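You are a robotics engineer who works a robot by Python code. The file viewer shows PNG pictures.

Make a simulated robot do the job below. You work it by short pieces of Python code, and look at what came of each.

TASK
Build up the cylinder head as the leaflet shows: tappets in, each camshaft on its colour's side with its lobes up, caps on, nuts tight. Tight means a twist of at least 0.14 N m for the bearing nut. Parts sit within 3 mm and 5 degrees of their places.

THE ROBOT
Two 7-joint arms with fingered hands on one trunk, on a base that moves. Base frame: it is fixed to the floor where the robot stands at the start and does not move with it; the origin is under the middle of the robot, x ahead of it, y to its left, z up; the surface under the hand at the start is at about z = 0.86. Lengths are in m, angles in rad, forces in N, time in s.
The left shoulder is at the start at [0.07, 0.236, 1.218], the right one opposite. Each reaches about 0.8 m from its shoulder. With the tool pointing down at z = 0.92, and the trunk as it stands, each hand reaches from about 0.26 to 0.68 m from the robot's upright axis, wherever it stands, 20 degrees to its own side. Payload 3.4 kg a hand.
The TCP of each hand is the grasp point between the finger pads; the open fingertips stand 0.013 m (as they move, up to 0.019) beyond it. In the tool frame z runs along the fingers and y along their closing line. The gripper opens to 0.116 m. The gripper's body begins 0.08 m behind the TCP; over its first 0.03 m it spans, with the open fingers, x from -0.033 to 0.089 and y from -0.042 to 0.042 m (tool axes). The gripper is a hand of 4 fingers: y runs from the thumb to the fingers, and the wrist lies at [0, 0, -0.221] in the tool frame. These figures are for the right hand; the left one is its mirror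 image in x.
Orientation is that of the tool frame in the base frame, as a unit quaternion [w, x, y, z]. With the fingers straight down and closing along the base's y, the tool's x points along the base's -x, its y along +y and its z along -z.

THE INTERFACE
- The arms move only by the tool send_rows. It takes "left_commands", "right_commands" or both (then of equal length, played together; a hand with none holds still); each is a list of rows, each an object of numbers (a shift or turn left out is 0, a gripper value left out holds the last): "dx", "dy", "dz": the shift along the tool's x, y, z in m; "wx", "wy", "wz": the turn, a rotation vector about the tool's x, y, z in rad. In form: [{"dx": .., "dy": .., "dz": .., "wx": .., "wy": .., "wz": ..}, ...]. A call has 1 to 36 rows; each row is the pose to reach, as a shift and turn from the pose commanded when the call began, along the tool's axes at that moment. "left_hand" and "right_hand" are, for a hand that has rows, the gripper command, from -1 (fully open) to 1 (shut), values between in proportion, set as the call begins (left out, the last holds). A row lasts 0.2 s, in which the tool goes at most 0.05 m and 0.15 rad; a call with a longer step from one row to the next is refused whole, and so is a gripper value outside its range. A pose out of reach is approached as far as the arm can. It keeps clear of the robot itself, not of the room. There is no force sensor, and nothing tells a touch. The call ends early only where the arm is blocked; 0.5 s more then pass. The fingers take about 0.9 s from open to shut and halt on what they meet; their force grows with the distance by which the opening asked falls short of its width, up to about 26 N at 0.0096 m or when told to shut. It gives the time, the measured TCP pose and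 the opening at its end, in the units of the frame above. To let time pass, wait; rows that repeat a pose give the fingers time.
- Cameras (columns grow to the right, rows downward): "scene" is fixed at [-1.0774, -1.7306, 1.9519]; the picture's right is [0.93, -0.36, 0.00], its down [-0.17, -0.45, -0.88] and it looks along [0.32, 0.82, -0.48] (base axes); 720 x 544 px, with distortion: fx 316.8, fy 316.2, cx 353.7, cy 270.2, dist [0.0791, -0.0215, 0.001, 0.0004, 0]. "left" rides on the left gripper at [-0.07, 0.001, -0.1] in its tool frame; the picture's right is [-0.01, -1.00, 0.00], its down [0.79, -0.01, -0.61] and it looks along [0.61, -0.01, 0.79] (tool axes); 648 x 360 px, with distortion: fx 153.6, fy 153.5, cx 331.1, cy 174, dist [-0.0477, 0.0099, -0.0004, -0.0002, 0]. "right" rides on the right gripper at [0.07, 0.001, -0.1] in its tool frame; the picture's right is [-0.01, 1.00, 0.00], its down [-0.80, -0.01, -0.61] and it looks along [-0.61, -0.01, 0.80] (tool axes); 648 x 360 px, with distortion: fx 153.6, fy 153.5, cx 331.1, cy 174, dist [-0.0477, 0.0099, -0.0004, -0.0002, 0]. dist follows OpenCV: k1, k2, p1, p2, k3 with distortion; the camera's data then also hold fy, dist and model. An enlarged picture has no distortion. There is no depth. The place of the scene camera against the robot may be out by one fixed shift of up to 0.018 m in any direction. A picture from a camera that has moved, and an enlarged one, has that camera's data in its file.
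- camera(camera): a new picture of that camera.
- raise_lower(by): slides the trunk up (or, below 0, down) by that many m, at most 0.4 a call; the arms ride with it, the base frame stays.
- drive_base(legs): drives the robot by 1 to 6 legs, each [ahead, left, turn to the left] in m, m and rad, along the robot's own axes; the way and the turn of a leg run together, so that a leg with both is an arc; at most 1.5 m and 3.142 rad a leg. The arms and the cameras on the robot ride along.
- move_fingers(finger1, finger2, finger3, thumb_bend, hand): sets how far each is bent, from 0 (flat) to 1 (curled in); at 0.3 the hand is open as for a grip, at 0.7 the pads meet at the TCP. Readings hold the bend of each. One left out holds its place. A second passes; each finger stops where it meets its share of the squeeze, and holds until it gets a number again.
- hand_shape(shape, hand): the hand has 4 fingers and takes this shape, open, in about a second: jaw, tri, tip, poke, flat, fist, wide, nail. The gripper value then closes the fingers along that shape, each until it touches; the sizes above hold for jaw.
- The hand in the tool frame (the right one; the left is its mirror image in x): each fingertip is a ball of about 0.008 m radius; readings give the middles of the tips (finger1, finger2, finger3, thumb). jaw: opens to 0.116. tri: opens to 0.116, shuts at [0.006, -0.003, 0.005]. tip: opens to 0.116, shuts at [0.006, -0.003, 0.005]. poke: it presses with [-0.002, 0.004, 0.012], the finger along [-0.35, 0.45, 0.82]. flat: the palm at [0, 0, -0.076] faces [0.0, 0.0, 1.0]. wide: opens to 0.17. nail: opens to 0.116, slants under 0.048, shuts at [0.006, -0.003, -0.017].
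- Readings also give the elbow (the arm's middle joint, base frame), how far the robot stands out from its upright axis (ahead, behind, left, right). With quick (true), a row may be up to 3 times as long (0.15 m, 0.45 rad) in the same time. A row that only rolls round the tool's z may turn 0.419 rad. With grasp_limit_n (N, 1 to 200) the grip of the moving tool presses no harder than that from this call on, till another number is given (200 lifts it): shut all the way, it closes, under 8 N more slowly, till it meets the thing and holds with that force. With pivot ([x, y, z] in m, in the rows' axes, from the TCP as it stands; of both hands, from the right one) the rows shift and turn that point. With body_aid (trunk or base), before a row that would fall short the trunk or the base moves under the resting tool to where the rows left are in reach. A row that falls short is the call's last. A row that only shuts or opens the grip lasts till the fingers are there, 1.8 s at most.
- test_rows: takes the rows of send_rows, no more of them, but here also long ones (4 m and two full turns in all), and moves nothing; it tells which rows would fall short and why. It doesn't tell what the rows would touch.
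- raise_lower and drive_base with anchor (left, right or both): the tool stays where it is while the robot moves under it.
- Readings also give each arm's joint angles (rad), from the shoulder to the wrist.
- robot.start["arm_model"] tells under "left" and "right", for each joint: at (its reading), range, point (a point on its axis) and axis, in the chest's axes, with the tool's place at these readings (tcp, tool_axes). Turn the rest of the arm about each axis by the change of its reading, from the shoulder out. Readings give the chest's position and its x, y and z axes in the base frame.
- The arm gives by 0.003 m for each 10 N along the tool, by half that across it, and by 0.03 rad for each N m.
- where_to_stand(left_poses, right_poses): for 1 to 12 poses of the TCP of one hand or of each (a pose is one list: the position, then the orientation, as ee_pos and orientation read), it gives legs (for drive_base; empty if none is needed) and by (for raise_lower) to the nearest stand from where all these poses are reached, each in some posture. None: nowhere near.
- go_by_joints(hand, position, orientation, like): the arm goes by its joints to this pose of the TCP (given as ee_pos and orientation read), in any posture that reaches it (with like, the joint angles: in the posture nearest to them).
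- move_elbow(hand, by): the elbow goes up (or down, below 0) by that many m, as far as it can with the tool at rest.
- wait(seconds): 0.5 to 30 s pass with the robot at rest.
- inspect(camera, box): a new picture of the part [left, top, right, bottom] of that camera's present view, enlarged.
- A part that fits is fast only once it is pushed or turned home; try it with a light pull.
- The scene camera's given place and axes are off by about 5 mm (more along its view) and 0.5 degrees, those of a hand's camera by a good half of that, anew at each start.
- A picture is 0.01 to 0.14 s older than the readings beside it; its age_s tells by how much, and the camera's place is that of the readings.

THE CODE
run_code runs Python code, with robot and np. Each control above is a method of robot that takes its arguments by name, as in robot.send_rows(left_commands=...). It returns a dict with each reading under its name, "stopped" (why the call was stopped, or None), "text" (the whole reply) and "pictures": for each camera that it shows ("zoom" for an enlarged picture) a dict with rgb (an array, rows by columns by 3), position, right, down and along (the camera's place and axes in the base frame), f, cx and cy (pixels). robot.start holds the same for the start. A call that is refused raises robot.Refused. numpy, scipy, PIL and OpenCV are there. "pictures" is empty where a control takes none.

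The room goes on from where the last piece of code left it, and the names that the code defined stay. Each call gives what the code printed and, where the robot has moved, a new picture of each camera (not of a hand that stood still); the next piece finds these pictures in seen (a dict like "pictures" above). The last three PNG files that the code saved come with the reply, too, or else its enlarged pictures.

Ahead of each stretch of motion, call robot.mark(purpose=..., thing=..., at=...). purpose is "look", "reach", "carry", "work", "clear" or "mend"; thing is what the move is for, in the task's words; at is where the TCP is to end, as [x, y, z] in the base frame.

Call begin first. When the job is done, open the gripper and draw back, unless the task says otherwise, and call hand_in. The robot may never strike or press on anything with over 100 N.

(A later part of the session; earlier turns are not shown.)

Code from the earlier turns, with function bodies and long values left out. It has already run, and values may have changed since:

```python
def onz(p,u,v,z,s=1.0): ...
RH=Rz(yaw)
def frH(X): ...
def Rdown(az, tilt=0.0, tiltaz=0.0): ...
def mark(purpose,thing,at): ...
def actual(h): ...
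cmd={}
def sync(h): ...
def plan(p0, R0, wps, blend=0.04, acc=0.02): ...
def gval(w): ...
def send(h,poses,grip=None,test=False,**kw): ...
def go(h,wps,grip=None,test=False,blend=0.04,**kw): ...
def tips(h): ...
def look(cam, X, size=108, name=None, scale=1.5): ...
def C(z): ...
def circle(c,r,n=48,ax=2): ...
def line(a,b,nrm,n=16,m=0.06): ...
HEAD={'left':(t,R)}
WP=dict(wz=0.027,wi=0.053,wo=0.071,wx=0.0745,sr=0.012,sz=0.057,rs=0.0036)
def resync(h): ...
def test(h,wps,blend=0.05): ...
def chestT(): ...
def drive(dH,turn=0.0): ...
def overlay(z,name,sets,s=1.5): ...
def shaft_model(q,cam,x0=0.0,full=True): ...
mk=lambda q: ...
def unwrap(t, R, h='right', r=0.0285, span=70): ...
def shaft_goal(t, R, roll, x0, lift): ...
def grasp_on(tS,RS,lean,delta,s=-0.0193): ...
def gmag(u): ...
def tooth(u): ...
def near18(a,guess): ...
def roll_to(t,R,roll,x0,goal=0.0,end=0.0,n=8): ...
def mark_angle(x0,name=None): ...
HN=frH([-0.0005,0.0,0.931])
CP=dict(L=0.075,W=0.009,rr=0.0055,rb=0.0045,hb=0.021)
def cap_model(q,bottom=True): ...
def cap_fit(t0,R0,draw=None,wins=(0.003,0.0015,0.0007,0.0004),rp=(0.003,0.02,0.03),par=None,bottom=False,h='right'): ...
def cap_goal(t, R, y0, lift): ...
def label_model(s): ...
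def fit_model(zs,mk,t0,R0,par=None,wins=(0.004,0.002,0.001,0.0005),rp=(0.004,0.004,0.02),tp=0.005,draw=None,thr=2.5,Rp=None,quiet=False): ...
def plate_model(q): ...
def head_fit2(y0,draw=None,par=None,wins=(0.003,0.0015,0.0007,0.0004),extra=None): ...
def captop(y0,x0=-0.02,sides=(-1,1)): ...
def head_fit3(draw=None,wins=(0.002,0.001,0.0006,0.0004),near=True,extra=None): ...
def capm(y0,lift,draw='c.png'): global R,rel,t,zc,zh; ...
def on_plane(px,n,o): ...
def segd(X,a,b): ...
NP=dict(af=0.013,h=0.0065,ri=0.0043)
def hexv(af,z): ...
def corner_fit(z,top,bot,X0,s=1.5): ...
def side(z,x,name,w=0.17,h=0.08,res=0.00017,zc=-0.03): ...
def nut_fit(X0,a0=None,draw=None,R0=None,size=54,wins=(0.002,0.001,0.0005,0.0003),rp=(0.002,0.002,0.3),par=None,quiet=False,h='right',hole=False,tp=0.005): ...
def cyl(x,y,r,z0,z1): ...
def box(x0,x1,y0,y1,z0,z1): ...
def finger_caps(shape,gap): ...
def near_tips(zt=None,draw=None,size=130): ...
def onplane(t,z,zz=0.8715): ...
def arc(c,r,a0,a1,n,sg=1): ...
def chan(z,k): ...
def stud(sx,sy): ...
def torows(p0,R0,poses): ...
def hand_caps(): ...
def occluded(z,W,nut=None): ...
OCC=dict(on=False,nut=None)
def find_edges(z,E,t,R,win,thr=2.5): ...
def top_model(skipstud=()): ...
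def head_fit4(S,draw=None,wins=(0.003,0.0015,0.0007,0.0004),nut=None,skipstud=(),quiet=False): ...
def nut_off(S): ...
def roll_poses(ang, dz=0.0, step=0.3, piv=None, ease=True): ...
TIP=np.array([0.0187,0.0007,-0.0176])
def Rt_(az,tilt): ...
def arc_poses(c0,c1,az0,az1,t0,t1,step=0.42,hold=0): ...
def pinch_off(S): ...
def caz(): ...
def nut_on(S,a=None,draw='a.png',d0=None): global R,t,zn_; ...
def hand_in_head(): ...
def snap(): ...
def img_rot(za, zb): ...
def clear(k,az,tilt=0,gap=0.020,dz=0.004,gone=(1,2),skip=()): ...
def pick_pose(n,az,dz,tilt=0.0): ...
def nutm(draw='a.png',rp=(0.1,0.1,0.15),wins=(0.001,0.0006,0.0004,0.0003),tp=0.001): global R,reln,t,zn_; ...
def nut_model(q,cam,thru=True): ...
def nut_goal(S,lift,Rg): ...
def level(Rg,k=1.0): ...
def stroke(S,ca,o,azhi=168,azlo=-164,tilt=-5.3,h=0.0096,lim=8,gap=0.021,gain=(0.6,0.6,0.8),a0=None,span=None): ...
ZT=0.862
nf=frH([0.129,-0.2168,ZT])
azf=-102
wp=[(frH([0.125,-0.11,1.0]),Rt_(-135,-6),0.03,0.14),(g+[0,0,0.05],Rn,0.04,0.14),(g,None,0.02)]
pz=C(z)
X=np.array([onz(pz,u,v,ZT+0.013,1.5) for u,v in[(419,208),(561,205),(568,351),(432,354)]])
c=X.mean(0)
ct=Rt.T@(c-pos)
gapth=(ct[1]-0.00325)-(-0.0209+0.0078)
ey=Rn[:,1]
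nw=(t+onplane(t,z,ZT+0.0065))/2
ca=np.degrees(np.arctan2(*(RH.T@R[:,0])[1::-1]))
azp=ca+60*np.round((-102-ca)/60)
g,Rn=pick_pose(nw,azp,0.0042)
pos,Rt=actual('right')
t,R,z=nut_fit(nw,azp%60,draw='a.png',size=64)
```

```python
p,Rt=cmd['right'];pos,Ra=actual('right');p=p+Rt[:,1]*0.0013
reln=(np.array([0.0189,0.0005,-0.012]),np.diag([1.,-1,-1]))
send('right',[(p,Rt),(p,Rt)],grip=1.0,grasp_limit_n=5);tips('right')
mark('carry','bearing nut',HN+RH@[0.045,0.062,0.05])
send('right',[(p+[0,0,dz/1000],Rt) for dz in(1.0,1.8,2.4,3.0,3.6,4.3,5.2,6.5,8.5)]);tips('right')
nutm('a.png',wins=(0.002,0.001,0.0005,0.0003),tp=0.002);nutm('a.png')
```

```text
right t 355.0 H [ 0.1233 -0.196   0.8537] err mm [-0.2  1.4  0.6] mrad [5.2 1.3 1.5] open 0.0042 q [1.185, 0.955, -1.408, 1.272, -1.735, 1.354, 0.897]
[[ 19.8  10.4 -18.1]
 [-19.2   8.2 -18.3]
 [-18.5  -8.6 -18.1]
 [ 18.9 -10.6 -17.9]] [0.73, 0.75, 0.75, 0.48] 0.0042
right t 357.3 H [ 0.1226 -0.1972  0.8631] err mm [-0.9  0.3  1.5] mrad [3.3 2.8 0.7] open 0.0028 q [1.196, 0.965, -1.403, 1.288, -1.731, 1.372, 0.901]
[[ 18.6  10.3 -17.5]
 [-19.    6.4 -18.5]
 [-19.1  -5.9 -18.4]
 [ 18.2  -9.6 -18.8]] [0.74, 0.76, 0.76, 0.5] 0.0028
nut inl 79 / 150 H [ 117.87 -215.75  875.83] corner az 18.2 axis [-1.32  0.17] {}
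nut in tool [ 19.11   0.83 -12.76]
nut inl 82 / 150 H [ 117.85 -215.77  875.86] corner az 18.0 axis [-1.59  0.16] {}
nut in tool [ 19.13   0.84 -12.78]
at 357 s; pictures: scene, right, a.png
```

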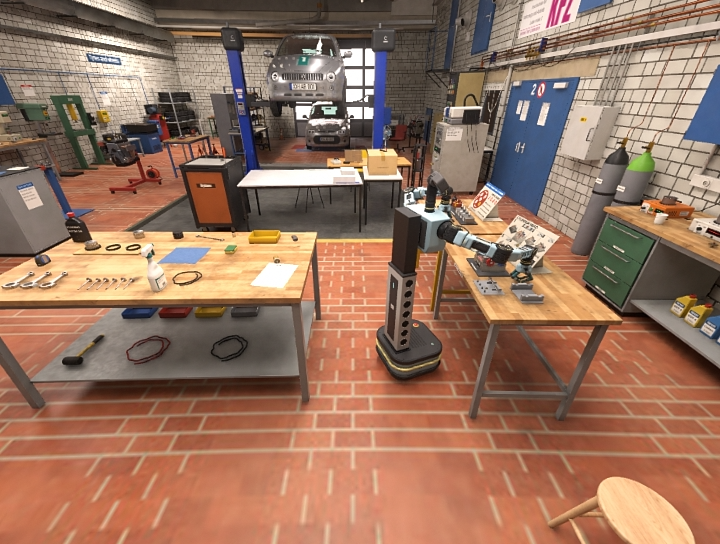

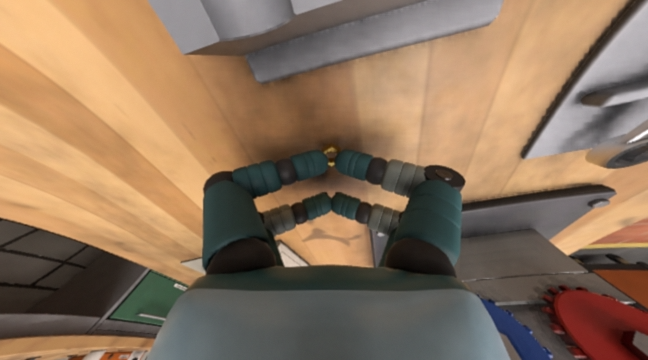

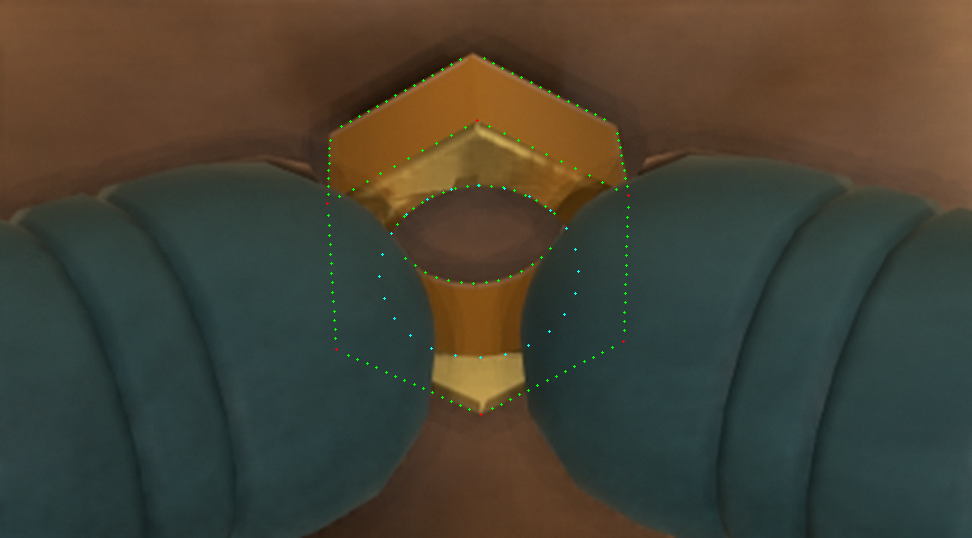

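```python
HEAD['right']=(HN.copy(),RH.copy());p,Rt=sync('right')
S=stud(1,1);pg,Rg=nut_goal(S,0.011,Rdown(0))
wp=[(p+[0,0,0.05],Rdown(-90),0.02,0.1),(frH([0.095,-0.17,0.995]),Rdown(-65),0.03,0.1),(frH([0.055,-0.01,1.015]),Rdown(-20),0.035,0.1),(pg,Rg,0.025,0.1)]
ps=plan(*cmd['right'],wp,0.03,acc=0.008)
r=send('right',ps+[(pg-[0,0,0.025],Rg)],test=True)
if 'every row' in r['text']:
    mark('carry','bearing nut',pg-[0,0,0.0165])
    send('right',ps);tips('right');nutm('a.png')
    zs=head_fit4(S,'b.png',nut=reln[0],wins=(0.005,0.003,0.0015,0.0007,0.0004));zs=head_fit4(S,'b.png',nut=reln[0],wins=(0.001,0.0005,0.0004));nut_off(S)
    th,Rh=HEAD['right'];overlay(zs[1],'c.png',[(np.vstack([e[0] for e in top_model()])@Rh.T+th,(0,255,0))])
```

```text
24 every row is in reach
right fingertips at the last pose, as now bent (base frame): [[0.584, -0.216, 0.984], [0.55, -0.199, 0.985], [0.555, -0.187, 0.985], [0.591, -0.198, 0.984]]
right t 362.9 H [0.043  0.0639 0.9916] err mm [-1.4  1.2 -0.4] mrad [-0.4  4.6 -0.7] open 0.0025 q [1.492, 0.41, -1.424, 1.286, -1.67, 1.658, -0.333]
[[ 18.6  10.3 -17.5]
 [-19.    6.4 -18.5]
 [-19.1  -5.9 -18.4]
 [ 19.2 -10.5 -18.1]] [0.74, 0.76, 0.76, 0.5] 0.0025
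nut inl 85 / 150 H [  62.02   63.57 1003.55] corner az 59.2 axis [ 1.66 -0.18] {}
nut in tool [ 18.98   0.32 -12.07]
fit n 400 inl 235 med 0.148 H [ -0.51   1.58 932.02] rot [-0.02  0.13 -0.15] {}
fit n 395 inl 238 med 0.122 H [ -0.53   1.56 932.  ] rot [ 0.03  0.14 -0.2 ] {}
nut underside off stud tip mm (H) [-2.    0.28  8.86] (tool) [-2.02 -0.28 -8.86] tilt deg [ 1.5 -0.1]
at 363 s; pictures: scene, right, a.png, b.png, c.png
```

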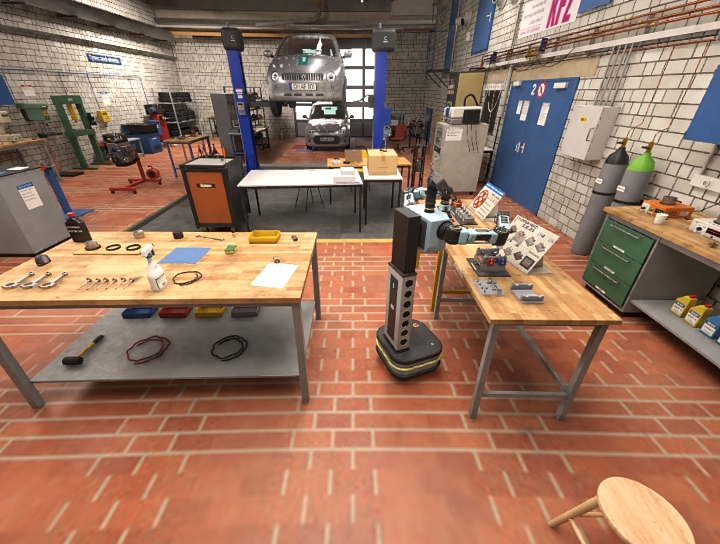

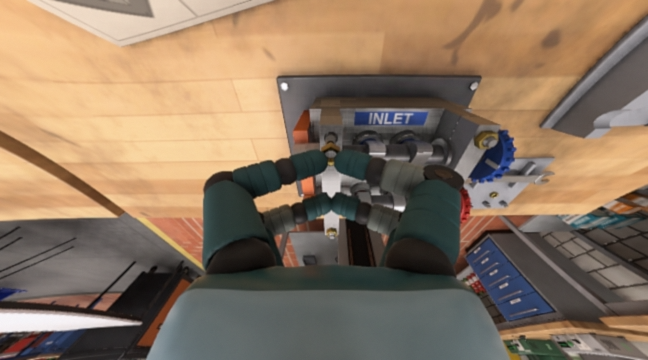

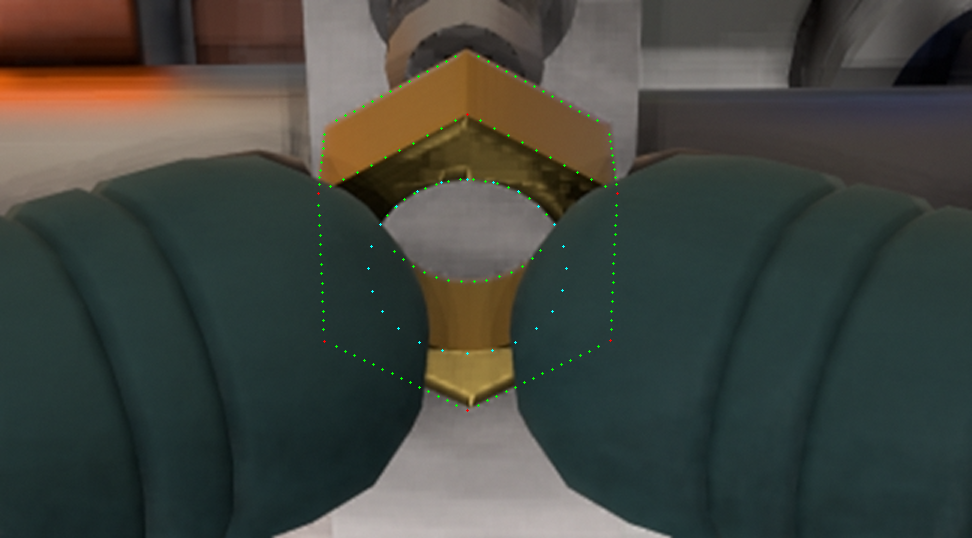

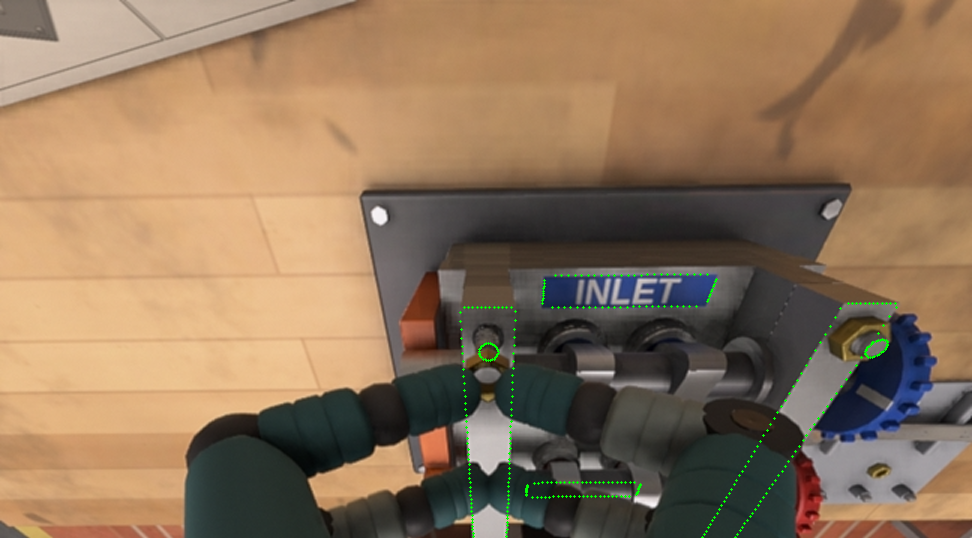

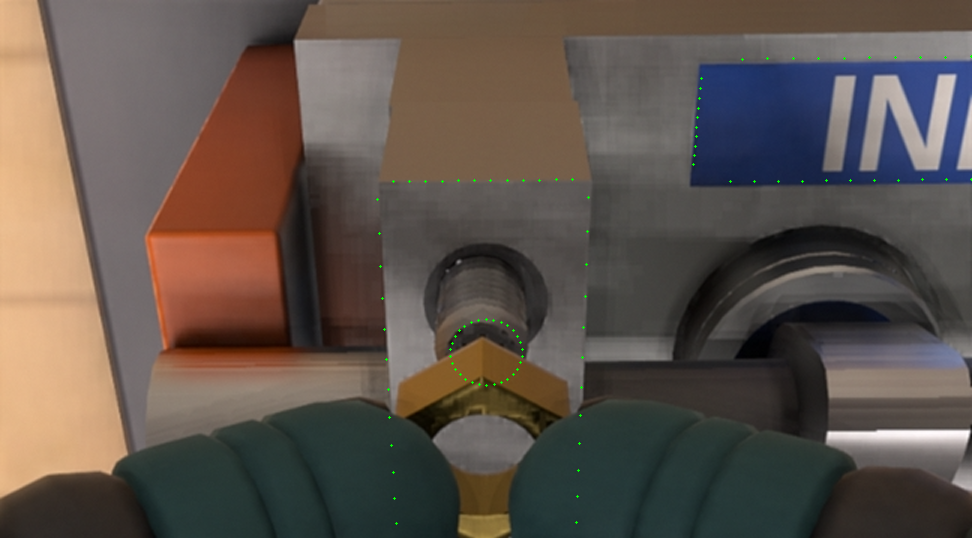

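```python
def stud_local(S,draw=None):
    # correction of the stud's place from its own outline (shank sides, chamfer ring, tip)
    th,Rh=HEAD['right'];z=look('right',th+Rh@(S-[0,0,0.004]),72);cam=Rh.T@(C(z)['position']-th)-S;u=np.array([cam[0],cam[1],0]);u/=np.linalg.norm(u);v=np.array([-u[1],u[0],0]);E=[]
    for s in(1,-1): E.append((*line(s*0.004*v-[0,0,0.0095],s*0.004*v-[0,0,0.002],s*v,14,0.02),'mag'))
    ac=np.degrees(np.arctan2(u[1],u[0]));E.append((*arc([0,0,-0.010],CP['rr'],ac-80,ac+80,24),'mag'))
    OCC.update(on=True,nut=reln[0])
    try: t_,R_,q=fit_model([z],lambda q:E,th+Rh@S,Rh,None,wins=(0.0008,0.0005,0.0003),rp=(1e-4,)*3,tp=0.0006,quiet=True,draw=draw)
    finally: OCC.update(on=False,nut=None)
    d=Rh.T@(t_-th)-S;print('stud seen off model mm',np.round(d*1000,2));return d
stud_local(S,'c.png')
sync('right');pg,Rg=nut_goal(S+[0,0.0002,0],0.002,Rdown(0))
send('right',[(pg+[0,0,dz],Rg) for dz in(0.004,0.0015,0)])
nutm('a.png');zs=head_fit4(S,None,nut=reln[0]);b=nut_off(S);dS=stud_local(S,'c.png')
th,Rh=HEAD['right'];overlay(zn_,'a.png',[(circle(S,WP['rs'],40)[0]@Rh.T+th,(0,255,0)),(circle([0,0,-NP['h']],NP['ri'],40)[0]@R.T+t,(255,0,0))])
```

```text
stud seen off model mm [0.07 0.02 0.21]
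right t 363.8 H [0.0448 0.0637 0.984 ] err mm [-0.2 -0.2 -0.7] mrad [-1.8 -6.2  1.9] open 0.0025 q [1.484, 0.412, -1.433, 1.288, -1.682, 1.644, -0.333]
nut inl 93 / 150 H [ 63.72  63.33 996.11] corner az 59.9 axis [0.18 0.24] {}
nut in tool [ 18.99   0.35 -12.06]
fit n 361 inl 236 med 0.112 H [ -0.61   2.25 931.03] rot [-0.11  0.14 -0.13] {}
nut underside off stud tip mm (H) [ 0.03 -0.9   2.55] (tool) [ 0.04  0.9  -2.55] tilt deg [0.  0.1]
stud seen off model mm [ 0.08 -0.26  0.11]
at 364 s; pictures: scene, right, c.png, a.png
```

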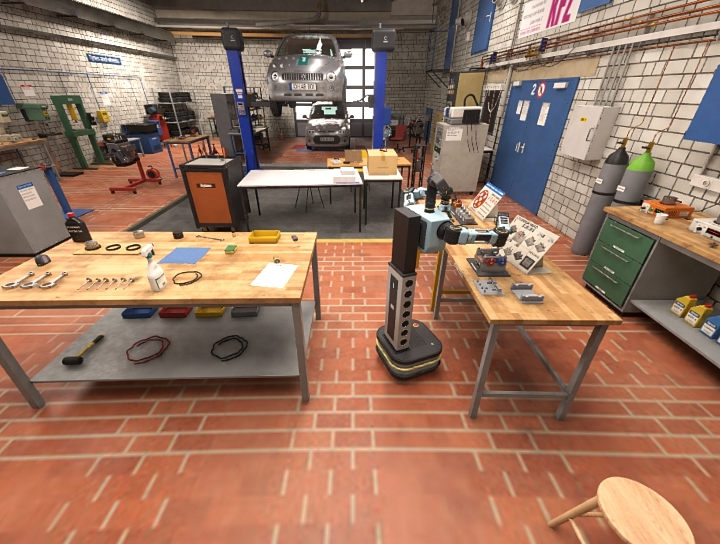

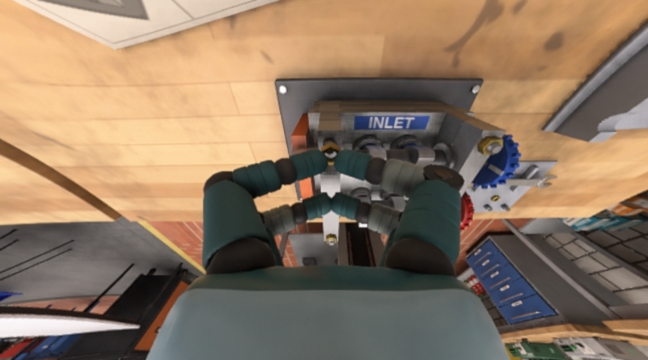

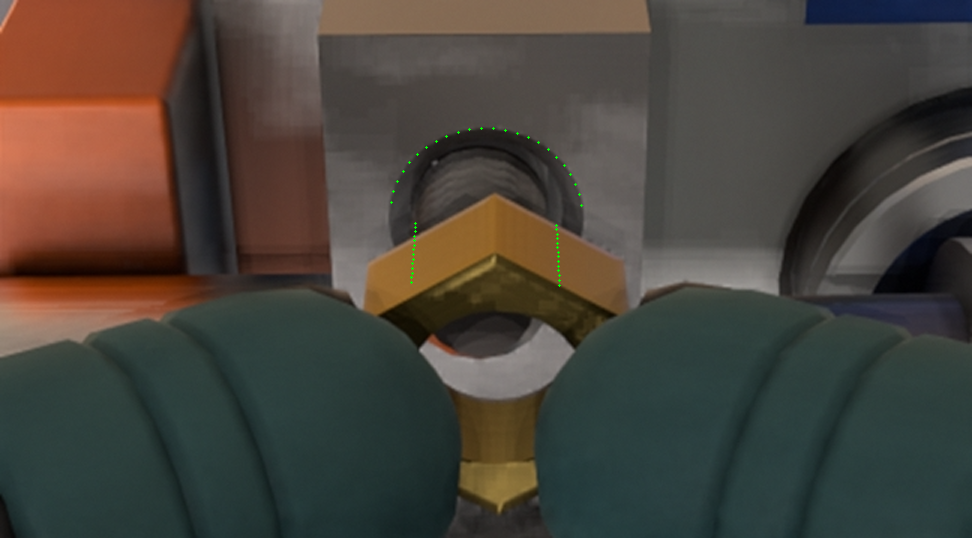

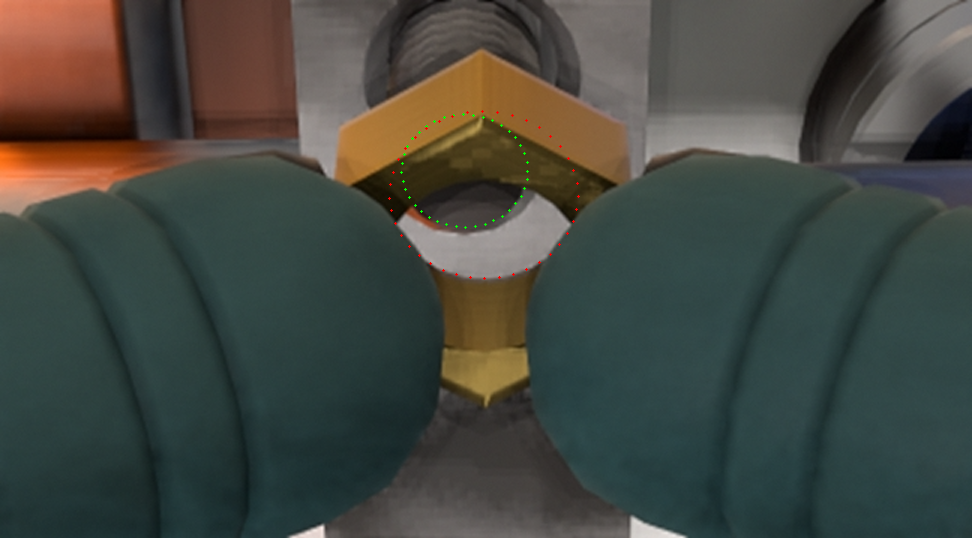

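```python
pos,Rt=sync('right');th,Rh=HEAD['right']
d=Rh@[-0.0002,0.0011,0]
send('right',[(pos+d-[0,0,dz],Rt) for dz in(0.0008,0.003,0.0055,0.008,0.0094)]);tips('right')
nutm('a.png',wins=(0.0015,0.0008,0.0004,0.0003));zs=head_fit4(S,None,nut=reln[0]);b=nut_off(S)
if -0.0065<b[2]<-0.004:
    ps=roll_poses(3.14,0.0003,step=0.33)
    if 'every row' in send('right',ps,test=True)['text']:
        mark('work','bearing nut',ps[-1][0]);send('right',ps,quick=True);tips('right')
        head_fit4(S,None,nut=reln[0]);ca,dep=nut_on(S);o=pinch_off(S)
```

```text
right t 364.9 H [0.0443 0.063  0.9773] err mm [-0.3 -1.8  2.7] mrad [ 1.1 -3.8 -0. ] open 0.0027 q [1.471, 0.408, -1.44, 1.285, -1.693, 1.628, -0.333]
[[ 18.6  10.3 -17.5]
 [-19.    6.4 -18.5]
 [-19.1  -5.9 -18.4]
 [ 18.8  -9.5 -17.8]] [0.74, 0.76, 0.76, 0.5] 0.0027
nut inl 85 / 150 H [ 63.03  62.49 989.46] corner az 60.0 axis [-0.17  0.18] {}
nut in tool [ 18.84   0.52 -12.  ]
fit n 386 inl 264 med 0.117 H [ -0.62   0.42 932.2 ] rot [-0.11 -0.07 -0.1 ] {}
nut underside off stud tip mm (H) [-0.37  0.07 -5.5 ] (tool) [-0.41 -0.06  5.49] tilt deg [-0.1  0.1]
11 every row is in reach
right fingertips at the last pose, as now bent (base frame): [[0.594, -0.198, 0.993], [0.628, -0.216, 0.994], [0.623, -0.227, 0.994], [0.587, -0.216, 0.993]]
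right t 367.7 H [0.0819 0.0626 0.9761] err mm [-0.9 -1.4  1.8] mrad [ 2.5 -1.9  1.6] open 0.0029 q [1.431, 0.325, -1.339, 1.051, -1.777, 1.66, 2.642]
[[ 18.6  10.3 -17.5]
 [-19.    6.4 -18.5]
 [-19.1  -5.9 -18.4]
 [ 18.8  -9.5 -17.8]] [0.74, 0.76, 0.76, 0.5] 0.0029
fit n 291 inl 195 med 0.11 H [ -2.72   1.12 931.66] rot [ 0.2   0.1  -0.14] {}
nut on stud: inl 95 corner az 0.3 depth 5.7 dxy [-0.08  0.57] | nut in tool [ 20.45   0.83 -12.71] hand az -179.78 lag 0.0
pinch off stud axis / above cap mm [ 1.67  0.44 15.73]
at 368 s; pictures: scene, right, a.png
```

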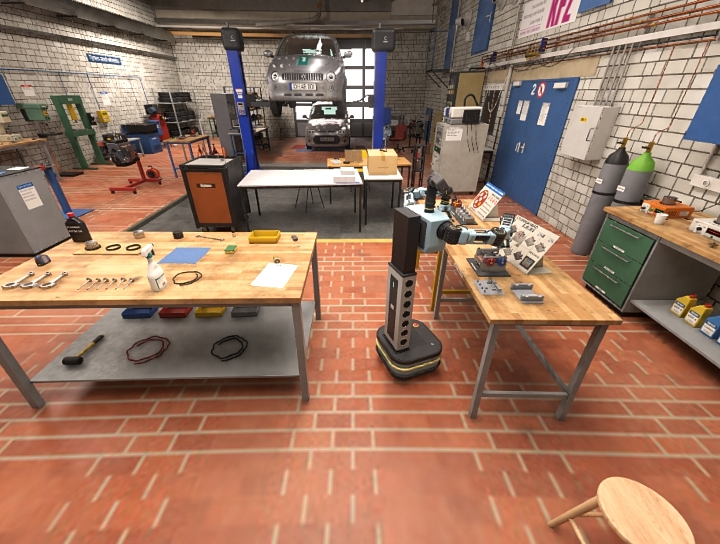

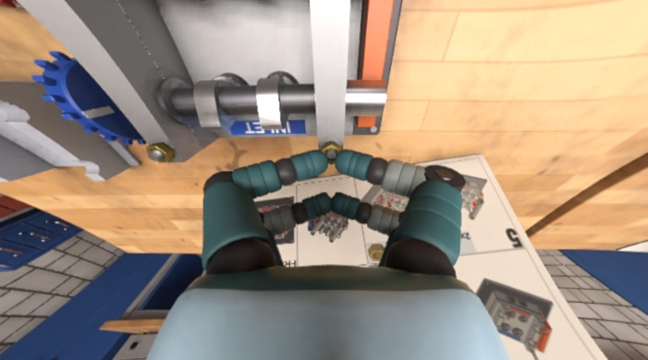

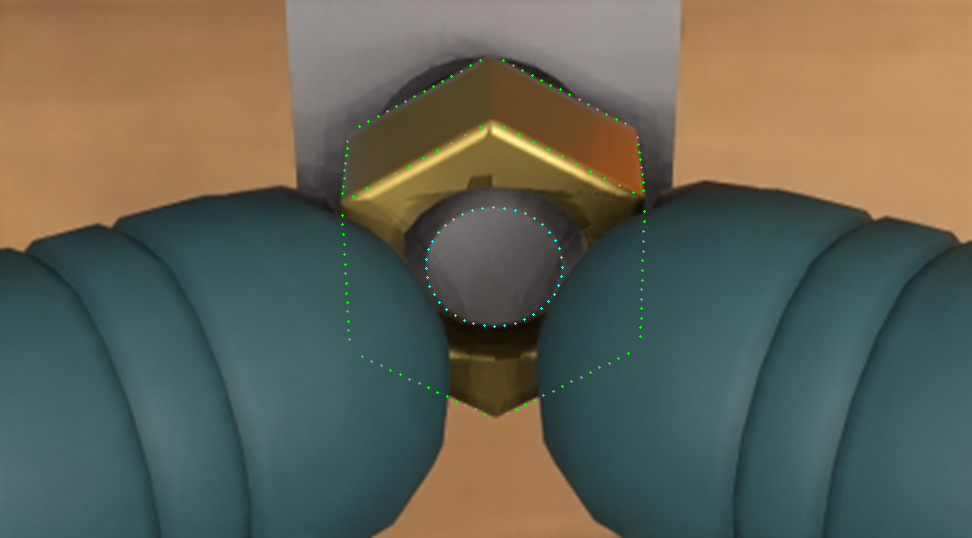

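```python
ca,dep,o=stroke(S,ca,o-[0,0,0.0012],azhi=140,azlo=-180,tilt=-5.3,h=0.0098,a0=-180,gain=(0.8,0.8,1))
for i in range(3):
    if abs(o[:2]).max()>0.004: break
    ca,dep,o=stroke(S,ca,o,azhi=140,azlo=-180,tilt=-5.3,h=0.0096,a0=-180)
```

```text
right t 371.1 H [0.0732 0.0451 0.9728] err mm [ 0.8 -1.4  1.4] mrad [ 3.7 -2.6 -3.8] open 0.0213 q [1.518, 0.382, -1.527, 1.182, -1.7, 1.625, -2.501]
right t 375.7 H [0.0844 0.0618 0.9734] err mm [ 1.4 -1.8  1.9] mrad [ 1.8  2.1 -5.2] open 0.0055 q [1.429, 0.37, -1.374, 1.175, -1.833, 1.613, 2.724]
[[ 19.6  12.7 -17.9]
 [-19.6   6.6 -19.2]
 [-19.3  -5.7 -18.7]
 [ 18.1 -11.8 -18.1]] [0.73, 0.76, 0.76, 0.48] 0.0055
fit n 299 inl 186 med 0.142 H [ -1.35   0.26 932.06] rot [ 0.25 -0.06 -0.11] {}
nut on stud: inl 102 corner az 3.9 depth 6.75 dxy [0.1  0.47] | nut in tool [ 20.19   0.46 -16.98] hand az 179.83 lag 4.0
pinch off stud axis / above cap mm [ 1.52  0.71 10.54]
right t 379.9 H [0.0722 0.0433 0.9712] err mm [-0.4 -3.3  0.6] mrad [-2.3  3.5 -5.8] open 0.021 q [1.518, 0.38, -1.531, 1.18, -1.7, 1.625, -2.562]
right t 384.6 H [0.0821 0.0601 0.9741] err mm [ 0.  -3.1  3.4] mrad [ 7.2  0.3 -2.8] open 0.0031 q [1.429, 0.38, -1.374, 1.189, -1.829, 1.611, 2.728]
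[[ 18.6  12.1 -19.8]
 [-19.2   6.1 -19.4]
 [-19.5  -5.6 -17.4]
 [ 19.   -7.7 -18.6]] [0.73, 0.76, 0.76, 0.51] 0.0031
fit n 254 inl 161 med 0.117 H [ -2.64   0.11 931.73] rot [ 0.26  0.08 -0.16] {}
nut on stud: inl 71 corner az 6.2 depth 7.89 dxy [-0.19  0.54] | nut in tool [ 19.47   2.18 -14.58] hand az 179.99 lag 6.2
pinch off stud axis / above cap mm [ 0.3  -0.94 11.72]
right t 388.8 H [0.0733 0.0457 0.9695] err mm [ 0.2 -2.   0.5] mrad [-2.4  4.9 -5.2] open 0.0212 q [1.518, 0.377, -1.534, 1.173, -1.7, 1.618, -2.606]
right t 393.0 H [0.0819 0.0608 0.9699] err mm [-0.1 -3.   1. ] mrad [ 1.3 -0.2 -3.9] open 0.0049 q [1.426, 0.377, -1.381, 1.189, -1.834, 1.606, 2.733]
[[ 19.5  12.5 -18.6]
 [-19.4   6.4 -19.5]
 [-19.4  -5.8 -19.8]
 [ 18.9 -10.1 -18.4]] [0.73, 0.77, 0.76, 0.48] 0.0049
fit n 286 inl 183 med 0.133 H [ -2.87  -0.41 931.41] rot [ 0.21  0.09 -0.04] {}
nut on stud: inl 80 corner az 5.6 depth 8.23 dxy [0.08 0.42] | nut in tool [ 18.99   0.93 -18.  ] hand az 179.83 lag 5.7
pinch off stud axis / above cap mm [0.4  0.19 7.95]
right t 397.2 H [0.0725 0.0462 0.9709] err mm [-0.2 -1.3  0.6] mrad [-3.1  2.6 -1.6] open 0.0205 q [1.522, 0.382, -1.534, 1.185, -1.698, 1.621, -2.592]
right t 401.8 H [0.0828 0.0616 0.9736] err mm [ 1.1 -2.1  3.3] mrad [-0.2  2.7 -0.4] open 0.0024 q [1.431, 0.375, -1.379, 1.183, -1.829, 1.611, 2.724]
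[[ 19.2  10.7 -19.6]
 [-18.9   6.1 -18.7]
 [-19.   -5.4 -18.9]
 [ 18.9  -8.3 -17.8]] [0.73, 0.77, 0.77, 0.52] 0.0024
fit n 255 inl 180 med 0.128 H [ -2.21   1.32 932.79] rot [ 0.21  0.17 -0.12] {}
nut on stud: inl 75 corner az 0.7 depth 9.95 dxy [-0.03  0.54] | nut in tool [ 19.59   1.95 -13.87] hand az -179.89 lag 0.6
pinch off stud axis / above cap mm [ 0.51 -0.7  10.39]
at 402 s; pictures: scene, right, a.png
```

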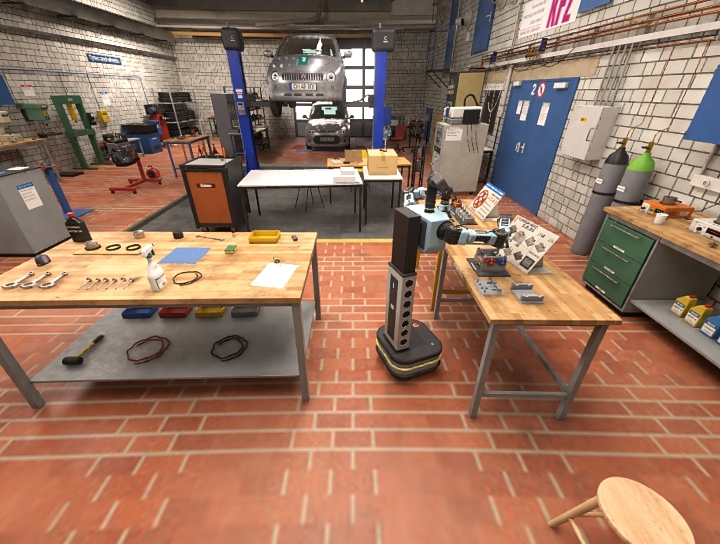

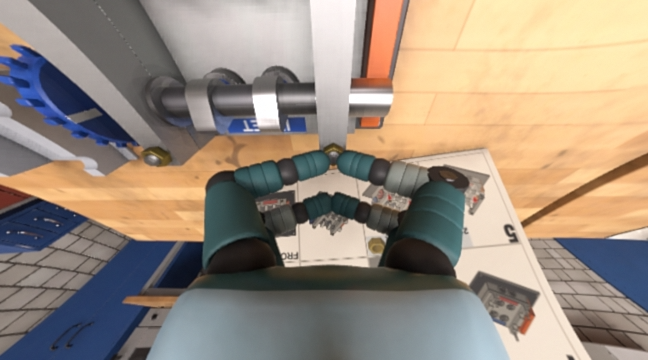

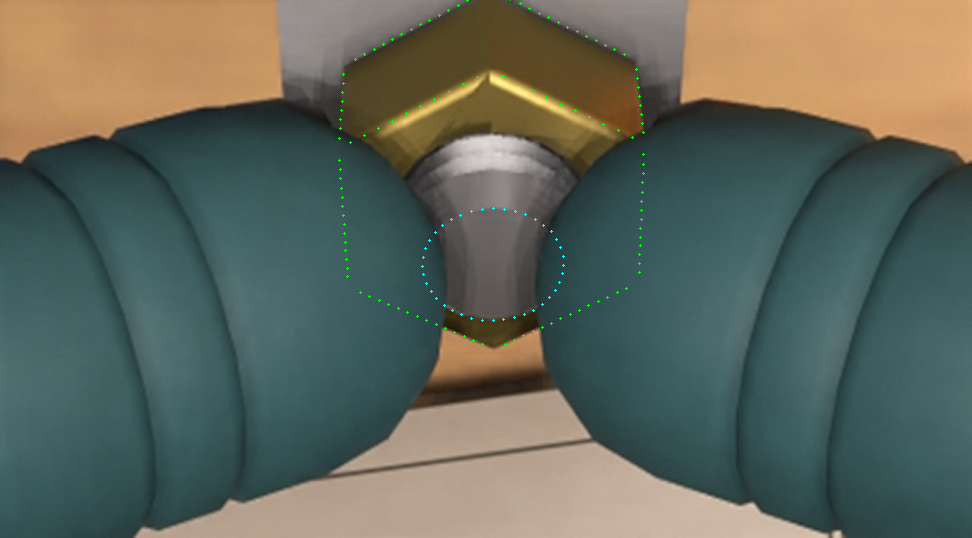

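```python
ca0=ca
ca,dep,o=stroke(S,ca,o,azhi=5,span=150,tilt=-5.3,h=0.0096,a0=-180)
print('turned mod 60',(ca0-ca)%60)
```

```text
right t 405.2 H [0.041  0.0643 0.97  ] err mm [ 0.  -0.9  0.3] mrad [ 2.9  3.  -0.7] open 0.0214 q [1.459, 0.372, -1.431, 1.176, -1.62, 1.653, -0.412]
right t 408.6 H [0.0806 0.0723 0.9722] err mm [ 1.6 -2.2  2.5] mrad [-2.   3.6  5.5] open 0.0037 q [1.438, 0.368, -1.391, 1.171, -1.787, 1.569, 2.183]
[[ 19.5  11.8 -18.8]
 [-19.9   5.9 -19.1]
 [-19.4  -5.5 -18.8]
 [ 19.   -9.2 -18.7]] [0.73, 0.77, 0.77, 0.5] 0.0037
fit n 189 inl 133 med 0.086 H [ -2.04   0.89 931.39] rot [ 0.28  0.22 -0.07] {}
nut on stud: inl 75 corner az 20.0 depth 10.27 dxy [-0.04  0.54] | nut in tool [ 19.36   1.55 -13.53] hand az -148.91 lag -11.1
pinch off stud axis / above cap mm [ 0.64 -0.02 10.39]
turned mod 60 40.645788318835415
at 409 s; pictures: scene, right, a.png
```

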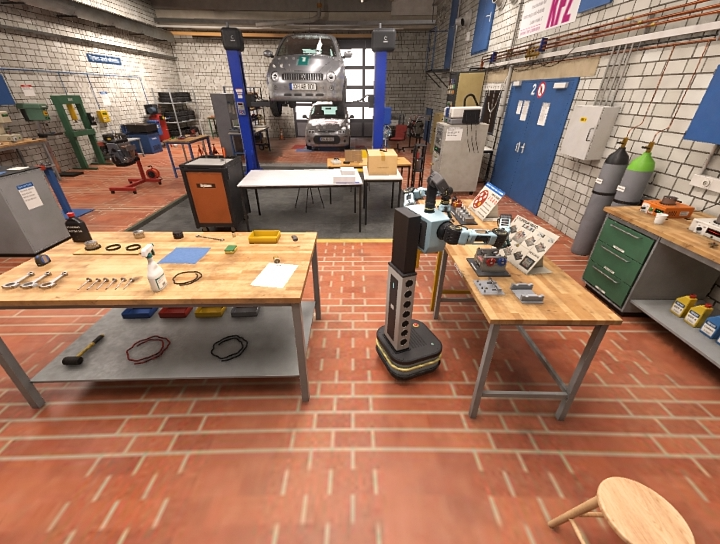

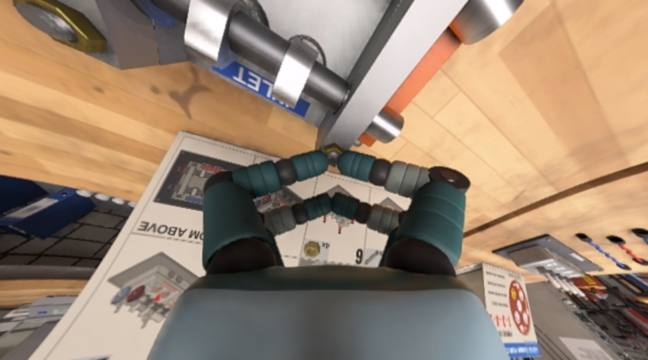

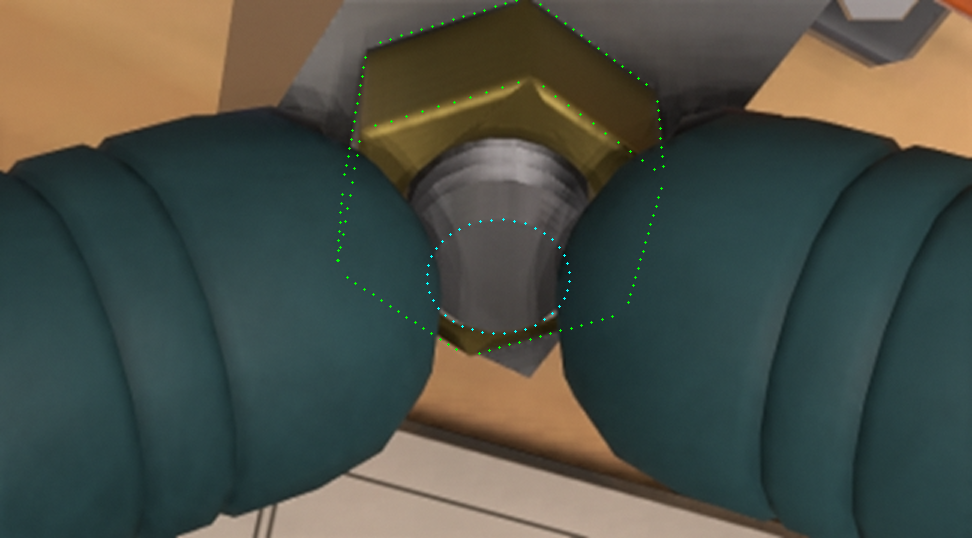

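```python
names=['resync','sync','actual','plan','go','send','test','torows','gval','mark','pick_pose','clear','nut_fit','nutm','nut_on','nut_off','nut_goal','level','pinch_off','stroke','arc_poses','roll_poses','Rt_','Rdown','onplane','near_tips','head_fit4','look','zoom','tips','caz','stud','chk','ik','fk']
import inspect as _i
import dis,io
def dd(f,maxl=400):
    out=[]
    for ins in dis.get_instructions(f):
        if ins.opname in('RESUME','PRECALL','PUSH_NULL','CACHE','COPY_FREE_VARS','MAKE_CELL','KW_NAMES','POP_TOP'): 
            if ins.opname=='KW_NAMES': out.append('kw'+str(f.__code__.co_consts[ins.arg]))
            continue
        n=ins.opname
        if n.startswith('LOAD'): out.append(str(ins.argrepr).replace('NULL + ','').replace('NULL|self + ','')[:30])
        elif n.startswith('STORE'): out.append('=>'+str(ins.argrepr)+';')
        elif n.startswith('CALL'): out.append('call%s'%ins.arg)
        elif n=='BINARY_OP': out.append(ins.argrepr)
        elif n=='BINARY_SUBSCR': out.append('[]')
        elif n.startswith('BUILD'): out.append('b%s%s'%(n[6].lower(),ins.arg))
        elif n=='RETURN_VALUE': out.append('ret')
        else: out.append(n.lower()[:10]+(':'+str(ins.argrepr) if ins.argrepr else ''))
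    print(f.__name__,':',' '.join(out[:maxl]))
for f in [pick_pose,resync,onplane,nutm,nut_goal,nut_off,level,pinch_off,arc_poses,Rt_,Rdown]: dd(f)
```

```text
pick_pose : Rt_ + NULL az, tilt call2 =>Rn, n; 0 0 dz bl3 + Rn TIP @ - Rn bt2 ret
resync : HEAD h [] unpack_seq =>t, Rh; actual + NULL h call1 unpack_seq =>p, R; RH Rh T @ =>dR; HN dR, p t - @ + dR, R @ bt2 cmd h =>; HN copy + NULL|self call0 RH copy + NULL|self call0 bt2 HEAD h =>; cmd h [] ret
onplane : C + NULL z call1 'position' [] =>o, o; t, o - zz, o 2 [] - * t 2 [] o 2 [] - / + ret
nutm : actual + NULL 'right' call1 unpack_seq =>pos, Rt; nut_fit + NULL pos, Rt reln 0 [] @ + Rt reln 1 [] @ draw 64 rp, tp wins ('R0', 'draw', 'size', 'rp', ' call7 unpack_seq =>t; =>R; =>zn_; Rt T t pos - @ Rt T R @ bt2 =>reln; print + NULL 'nut in tool' np round + NULL|self reln 0 [] 1000 * 2 call2 call2 return_con:None
nut_goal : HEAD 'right' [] unpack_seq =>th, Rh; Rh RH T @ Rg @ =>Rg; th, Rh S 0 0 lift bl3 + @ + Rg reln 0 [] reln 1 [] None None bs2 2 bt2 [] NP 'h' [] * - @ - Rg bt2 ret
nut_off : HEAD 'right' [] unpack_seq =>th, Rh; Rh T t R None None bs2 2 bt2 [] NP 'h' [] * - th - @ S - =>b; actual + NULL 'right' call1 unpack_seq =>pos, Rt; print + NULL 'nut underside off stud tip mm np round + NULL|self b 1000 * 2 call2 '(tool)' np round + NULL|self Rt T Rh @ b @ 1000 * 2 call2 'tilt deg' np round + NULL|self np degrees + NULL|self Rh T R None None bs2 2 bt2 [] @ None 2 binary_sli call1 1 call2 call6 b ret
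level : Rg reln 1 [] None None bs2 2 bt2 [] @ =>a; Rot from_rotvec + NULL|self k np cross + NULL|self a bl0 (0, 0, 1) list_exten call2 * call1 as_matrix + NULL|self call0 Rg @ ret
pinch_off : HEAD 'right' [] unpack_seq =>th, Rh; actual + NULL 'right' call1 unpack_seq =>pos, Rt; Rh T pos, Rt TIP @ + th - @ S 0 [] S 1 [] ZC bl3 - =>o; print + NULL 'pinch off stud axis / above c np round + NULL|self o 1000 * 2 call2 call2 o ret
arc_poses : int + NULL np ceil + NULL|self abs + NULL np radians + NULL|self az1, az0 - call1 call1 step / 1 + call1 call1 =>n; np ones + NULL|self n call1 =>w; n 2 compare_op:bool(>) pop_jump_i:to L1 0.5 copy w 0 =>; w -1 =>; np r_ np zeros + NULL|self hold call1 np cumsum + NULL|self w call1 w sum + NULL|self call0 / bt2 [] =>f; bl0 =>out; f get_iter for_iter:to L3 =>u; Rt_ + NULL az0, az1 az0 - u * + t0, t1 t0 - u * + call2 =>R_, out; append + NULL|self c0, c1 c0 - u * + R_ TIP @ - R_ bt2 call1 jump_backw:to L2 end_for out ret
Rt_ : Rdown + NULL az call1 Rot from_rotvec + NULL|self 0 np radians + NULL|self tilt call1 0 bl3 call1 as_matrix + NULL|self call0 @ ret
Rdown : np radians + NULL|self az call1 =>a; np array + NULL|self np cos + NULL|self a call1 np sin + NULL|self a call1 0 bl3 call1 =>x; np array + NULL|self bl0 (0, 0, -1.0) list_exten call1 =>z; np stack + NULL|self x np cross + NULL|self z, x call2 z bl3 1 call2 =>R; np radians + NULL|self tiltaz call1 =>t; np array + NULL|self np sin + NULL|self t call1 unary_nega np cos + NULL|self t call1 0 bl3 call1 =>ax; RH Rot from_rotvec + NULL|self ax np radians + NULL|self tilt call1 * call1 as_matrix + NULL|self call0 @ R @ ret
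at 409 s; pictures: none, as the robot has not moved
```

```python
for f in [stroke,send,plan,go,clear]: dd(f,900)
print(reln, cmd['right'], HEAD, HN, RH)
```

```text
stroke : cmd 'right' [] unpack_seq =>p0, R0; p0, R0 TIP @ + =>c0, c0; RH o 0 0 h bl3 - np array + NULL|self gain call1 * @ - =>c1, ca; 60 np floor + NULL|self azhi, ca - 60 / call1 * + =>a1; a0 pop_jump_i:to L1 caz + NULL call0 jump_forwa:to L2 caz + NULL call0 360 np round + NULL|self a0 caz + NULL call0 - 360 / call1 * + =>a0; span to_bool pop_jump_i:to L3 a1 span - =>azlo; np degrees + NULL|self np arcsin + NULL|self R0 (2, 0) [] call1 call1 =>t0; arc_poses + NULL c0, c1 a0 a1 t0 tilt 0.44 1 ('step', 'hold') call8 =>A; arc_poses + NULL c1, c1 a1 azlo, tilt tilt 0.42 3 ('step', 'hold') call8 =>B; robot test_rows + NULL|self torows + NULL bl0 cmd 'right' [] list_exten A B 3 None binary_sli + list_appen call6 call0 ('right_commands',) call1 =>r; 'every row' r 'text' [] contains_o pop_jump_i:to L4 print + NULL r 'text' [] None 400 binary_sli call1 SystemError + NULL 'reach' call1 raise_vara mark + NULL 'work' 'bearing nut' B -1 [] 0 [] call3 send + NULL 'right' A gval + NULL gap call1 True ('grip', 'quick') call4 send + NULL 'right' B 1.0 lim True ('grip', 'grasp_limit_n', 'qui call5 tips + NULL 'right' call1 head_fit4 + NULL S None call2 nut_on + NULL S call1 =>r; bl0 r list_exten pinch_off + NULL S call1 list_appen call6 ret
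send : torows + NULL bl0 cmd h [] list_exten poses list_appen call6 call0 =>rows, h; '_commands' + rows bm1 =>a; test to_bool pop_jump_i:to L1 robot test_rows () bm0 a dict_merge call1 =>r; print + NULL len + NULL rows call1 r 'text' [] None 600 binary_sli call2 r ret grip pop_jump_i:to L2 grip, a h '_hand' + =>; upd + NULL robot send_rows () bm0 a dict_merge kw dict_merge call1 call1 =>r, poses; -1 [] cmd h =>; robot camera + NULL|self h ('camera',) call1 'pictures' [] h [] =>pc; mount_add + NULL h, pc bl2 meas + NULL h call1 list_exten call6 call0 r 'text' [] split + NULL|self '\n' call1 get_iter l swap bl0 swap get_iter for_iter:to L5 =>l, l; split + NULL|self ':' call1 0 [] last contains_o pop_jump_i:to L4 jump_backw:to L3 l list_appen jump_backw:to L3 end_for =>extra; =>l; extra to_bool pop_jump_i:to L6 print + NULL extra call1 report + NULL h call1 r ret swap swap =>l; reraise
plan : np array + NULL|self p0 call1 bl1 wps get_iter w swap bl0 swap get_iter for_iter:to L2 =>w; np array + NULL|self w 0 [] float call2 list_appen jump_backw:to L1 end_for swap =>w; + =>Ps; R0 bl1 =>Rs; wps get_iter for_iter:to L6 =>w; Rs append + NULL|self w 1 [] pop_jump_i:to L4 Rs -1 [] jump_forwa:to L5 w 1 [] call1 jump_backw:to L3 end_for wps get_iter w swap bl0 swap get_iter for_iter:to L10 =>w; len + NULL w call1 2 compare_op:bool(>) pop_jump_i:to L8 w 2 [] jump_forwa:to L9 0.045 list_appen jump_backw:to L7 end_for =>V; =>w; wps get_iter w swap bl0 swap get_iter for_iter:to L14 =>w; len + NULL w call1 3 compare_op:bool(>) pop_jump_i:to L12 w 3 [] jump_forwa:to L13 0.135 list_appen jump_backw:to L11 end_for =>W; =>w; len + NULL wps call1 =>n; range + NULL n call1 get_iter i swap bl0 swap get_iter for_iter:to L16 =>i; np linalg norm + NULL|self Ps i 1 + [] Ps i [] - call1 list_appen jump_backw:to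 L15 end_for swap =>i; =>L; Ps Rs n bt3 <code object lin at 0x7fd2818d make_funct set_functi:closure =>lin; L Ps blend lin n bt5 <code object at at 0x55f4f1d3e make_funct set_functi:closure =>at; np linspace + NULL|self 0 n 150 n * 1 + call3 =>us, us; get_iter u swap bl0 swap get_iter for_iter:to L18 =>u, at; u call1 list_appen jump_backw:to L17 end_for =>T; =>u; np array + NULL|self range + NULL len + NULL us call1 1 - call1 get_iter i swap bl0 swap get_iter for_iter:to L20 =>i; np linalg norm + NULL|self T, i 1 + [] 0 [] T, i [] 0 [] - call1 list_appen jump_backw:to L19 end_for swap =>i; call1 =>dp; np array + NULL|self range + NULL len + NULL us call1 1 - call1 get_iter i swap bl0 swap get_iter for_iter:to L22 =>i; Rot from_matrix + NULL|self T, i [] 1 [] T T, i 1 + [] 1 [] @ call1 magnitude + NULL|self call0 list_appen jump_backw:to L21 end_for swap =>i; call1 =>dr; np minimum + NULL|self us None -1 binary_sli astype + NULL|self int call1 n 1 - call2 =>seg; np maximum + NULL|self np maximum + NULL|self dp, dr 3 / call2 1e-07 call2 =>ds; ds np maximum + NULL|self np maximum + NULL|self dp np array + NULL|self V call1 seg [] / dr np array + NULL|self W call1 seg [] / call2 1e-09 call2 / =>vm; np r_ 0 np minimum + NULL|self vm 1 None binary_sli vm None -1 binary_sli call2 0 bt3 [] =>v; range + NULL 1 len + NULL v call1 call2 get_iter for_iter:to L24 =>i; min + NULL v i [] np sqrt + NULL|self v i 1 - [] 2 ** 2 acc * ds i 1 - [] * + call1 call2 v i =>; jump_backw:to L23 end_for range + NULL len + NULL v call1 2 - -1 -1 call3 get_iter for_iter:to L26 =>i; min + NULL v i [] np sqrt + NULL|self v i 1 + [] 2 ** 2 acc * ds i [] * + call1 call2 v i =>; jump_backw:to L25 end_for np r_ 0 np cumsum + NULL|self 2 ds * v 1 None binary_sli v None -1 binary_sli + / call1 bt2 [] =>t; max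 + NULL 1 int + NULL np ceil + NULL|self t -1 [] call1 call1 call2 =>N; np interp + NULL|self np arange + NULL|self 1 N 1 + call2 N / t -1 [] * t us call3 get_iter u swap bl0 swap get_iter for_iter:to L28 =>u, at; u call1 list_appen jump_backw:to L27 end_for swap =>u; ret swap swap =>w; reraise swap swap =>w; reraise swap swap =>w; reraise swap swap =>i; reraise swap swap =>u; reraise swap swap =>i; reraise swap swap =>i; reraise swap swap =>u; reraise
go : send + NULL h plan + NULL bl0 cmd h [] list_exten wps list_appen blend list_appen call6 call0 grip, test bt4 bm0 kw dict_merge call1 ret
clear : NT k [] unpack_seq =>x, y; =>_; RH T Rt_ + NULL az, tilt call2 @ =>R_; OB items + NULL|self call0 get_iter k_ v swap bm0 swap get_iter for_iter:to L3 unpack_seq =>k_, v; k_, skip contains_o pop_jump_i:to L2 jump_backw:to L1 k_, v map_add jump_backw:to L1 end_for =>ob; =>k_; =>v; bl0 =>out; NT get_iter for_iter:to L7 =>j; j, k compare_op:bool(!=) pop_jump_i:to L5 jump_backw:to L4 j, gone contains_o pop_jump_i:to L6 jump_backw:to L4 cyl + NULL NT j [] 0 [] NT j [] 1 [] 0.0075 0.866 0.8715 call5 ob 'n%d' j % =>; jump_backw:to L4 end_for gap -0.002 bt2 get_iter for_iter:to L19 =>g_; (0, -0.038) get_iter for_iter:to L18 =>dx; (1, -1) get_iter for_iter:to L17 =>s; finger_caps + NULL 'nail' dx to_bool pop_jump_i:to L11 g_ jump_forwa:to L12 max + NULL g_ 0.004 call2 call2 get_iter yy hh r swap bl0 swap get_iter for_iter:to L14 unpack_seq =>yy; =>hh; =>r; np array + NULL|self x, y 0.8715 dz + bl3 call1 R_ dx s yy * hh unary_nega bl3 @ + list_appen jump_backw:to L13 end_for =>Q; =>hh; =>yy; =>r; ob items + NULL|self call0 get_iter for_iter:to L16 unpack_seq =>nm; =>X; out append + NULL|self min + NULL segd + NULL X Q 0 [] Q 1 [] call3 0.0085 - segd + NULL X Q 1 [] Q 2 [] call3 0.0095 -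 call2 nm bt2 call1 jump_backw:to L15 end_for jump_backw:to L10 end_for jump_backw:to L9 end_for jump_backw:to L8 end_for min + NULL out call1 ret swap swap =>v; =>k_; reraise swap swap =>r; =>hh; =>yy; reraise
(array([ 0.0188,  0.0005, -0.012 ]), array([[ 1.    , -0.0017,  0.0047],
       [-0.0017, -1.    , -0.0029],
       [ 0.0047,  0.0029, -1.    ]])) (array([ 0.6065, -0.2019,  0.9697]), array([[-0.9819, -0.1663,  0.0911],
       [-0.1656,  0.9861,  0.0154],
       [-0.0924,  0.    , -0.9957]])) {'left': (array([ 0.5076, -0.241 ,  0.9314]), array([[ 0.933,  0.36 ,  0.   ],
       [-0.36 ,  0.933, -0.   ],
       [-0.   ,  0.   ,  1.   ]])), 'right': (array([ 0.5045, -0.2414,  0.9314]), array([[ 0.9325,  0.3611,  0.0018],
       [-0.3611,  0.9325, -0.0059],
       [-0.0038,  0.0048,  1.    ]]))} [ 0.5056 -0.2428  0.931 ] [[ 0.933  0.36   0.   ]
 [-0.36   0.933 -0.   ]
 [-0.     0.     1.   ]]
at 409 s; pictures: none, as the robot has not moved
```

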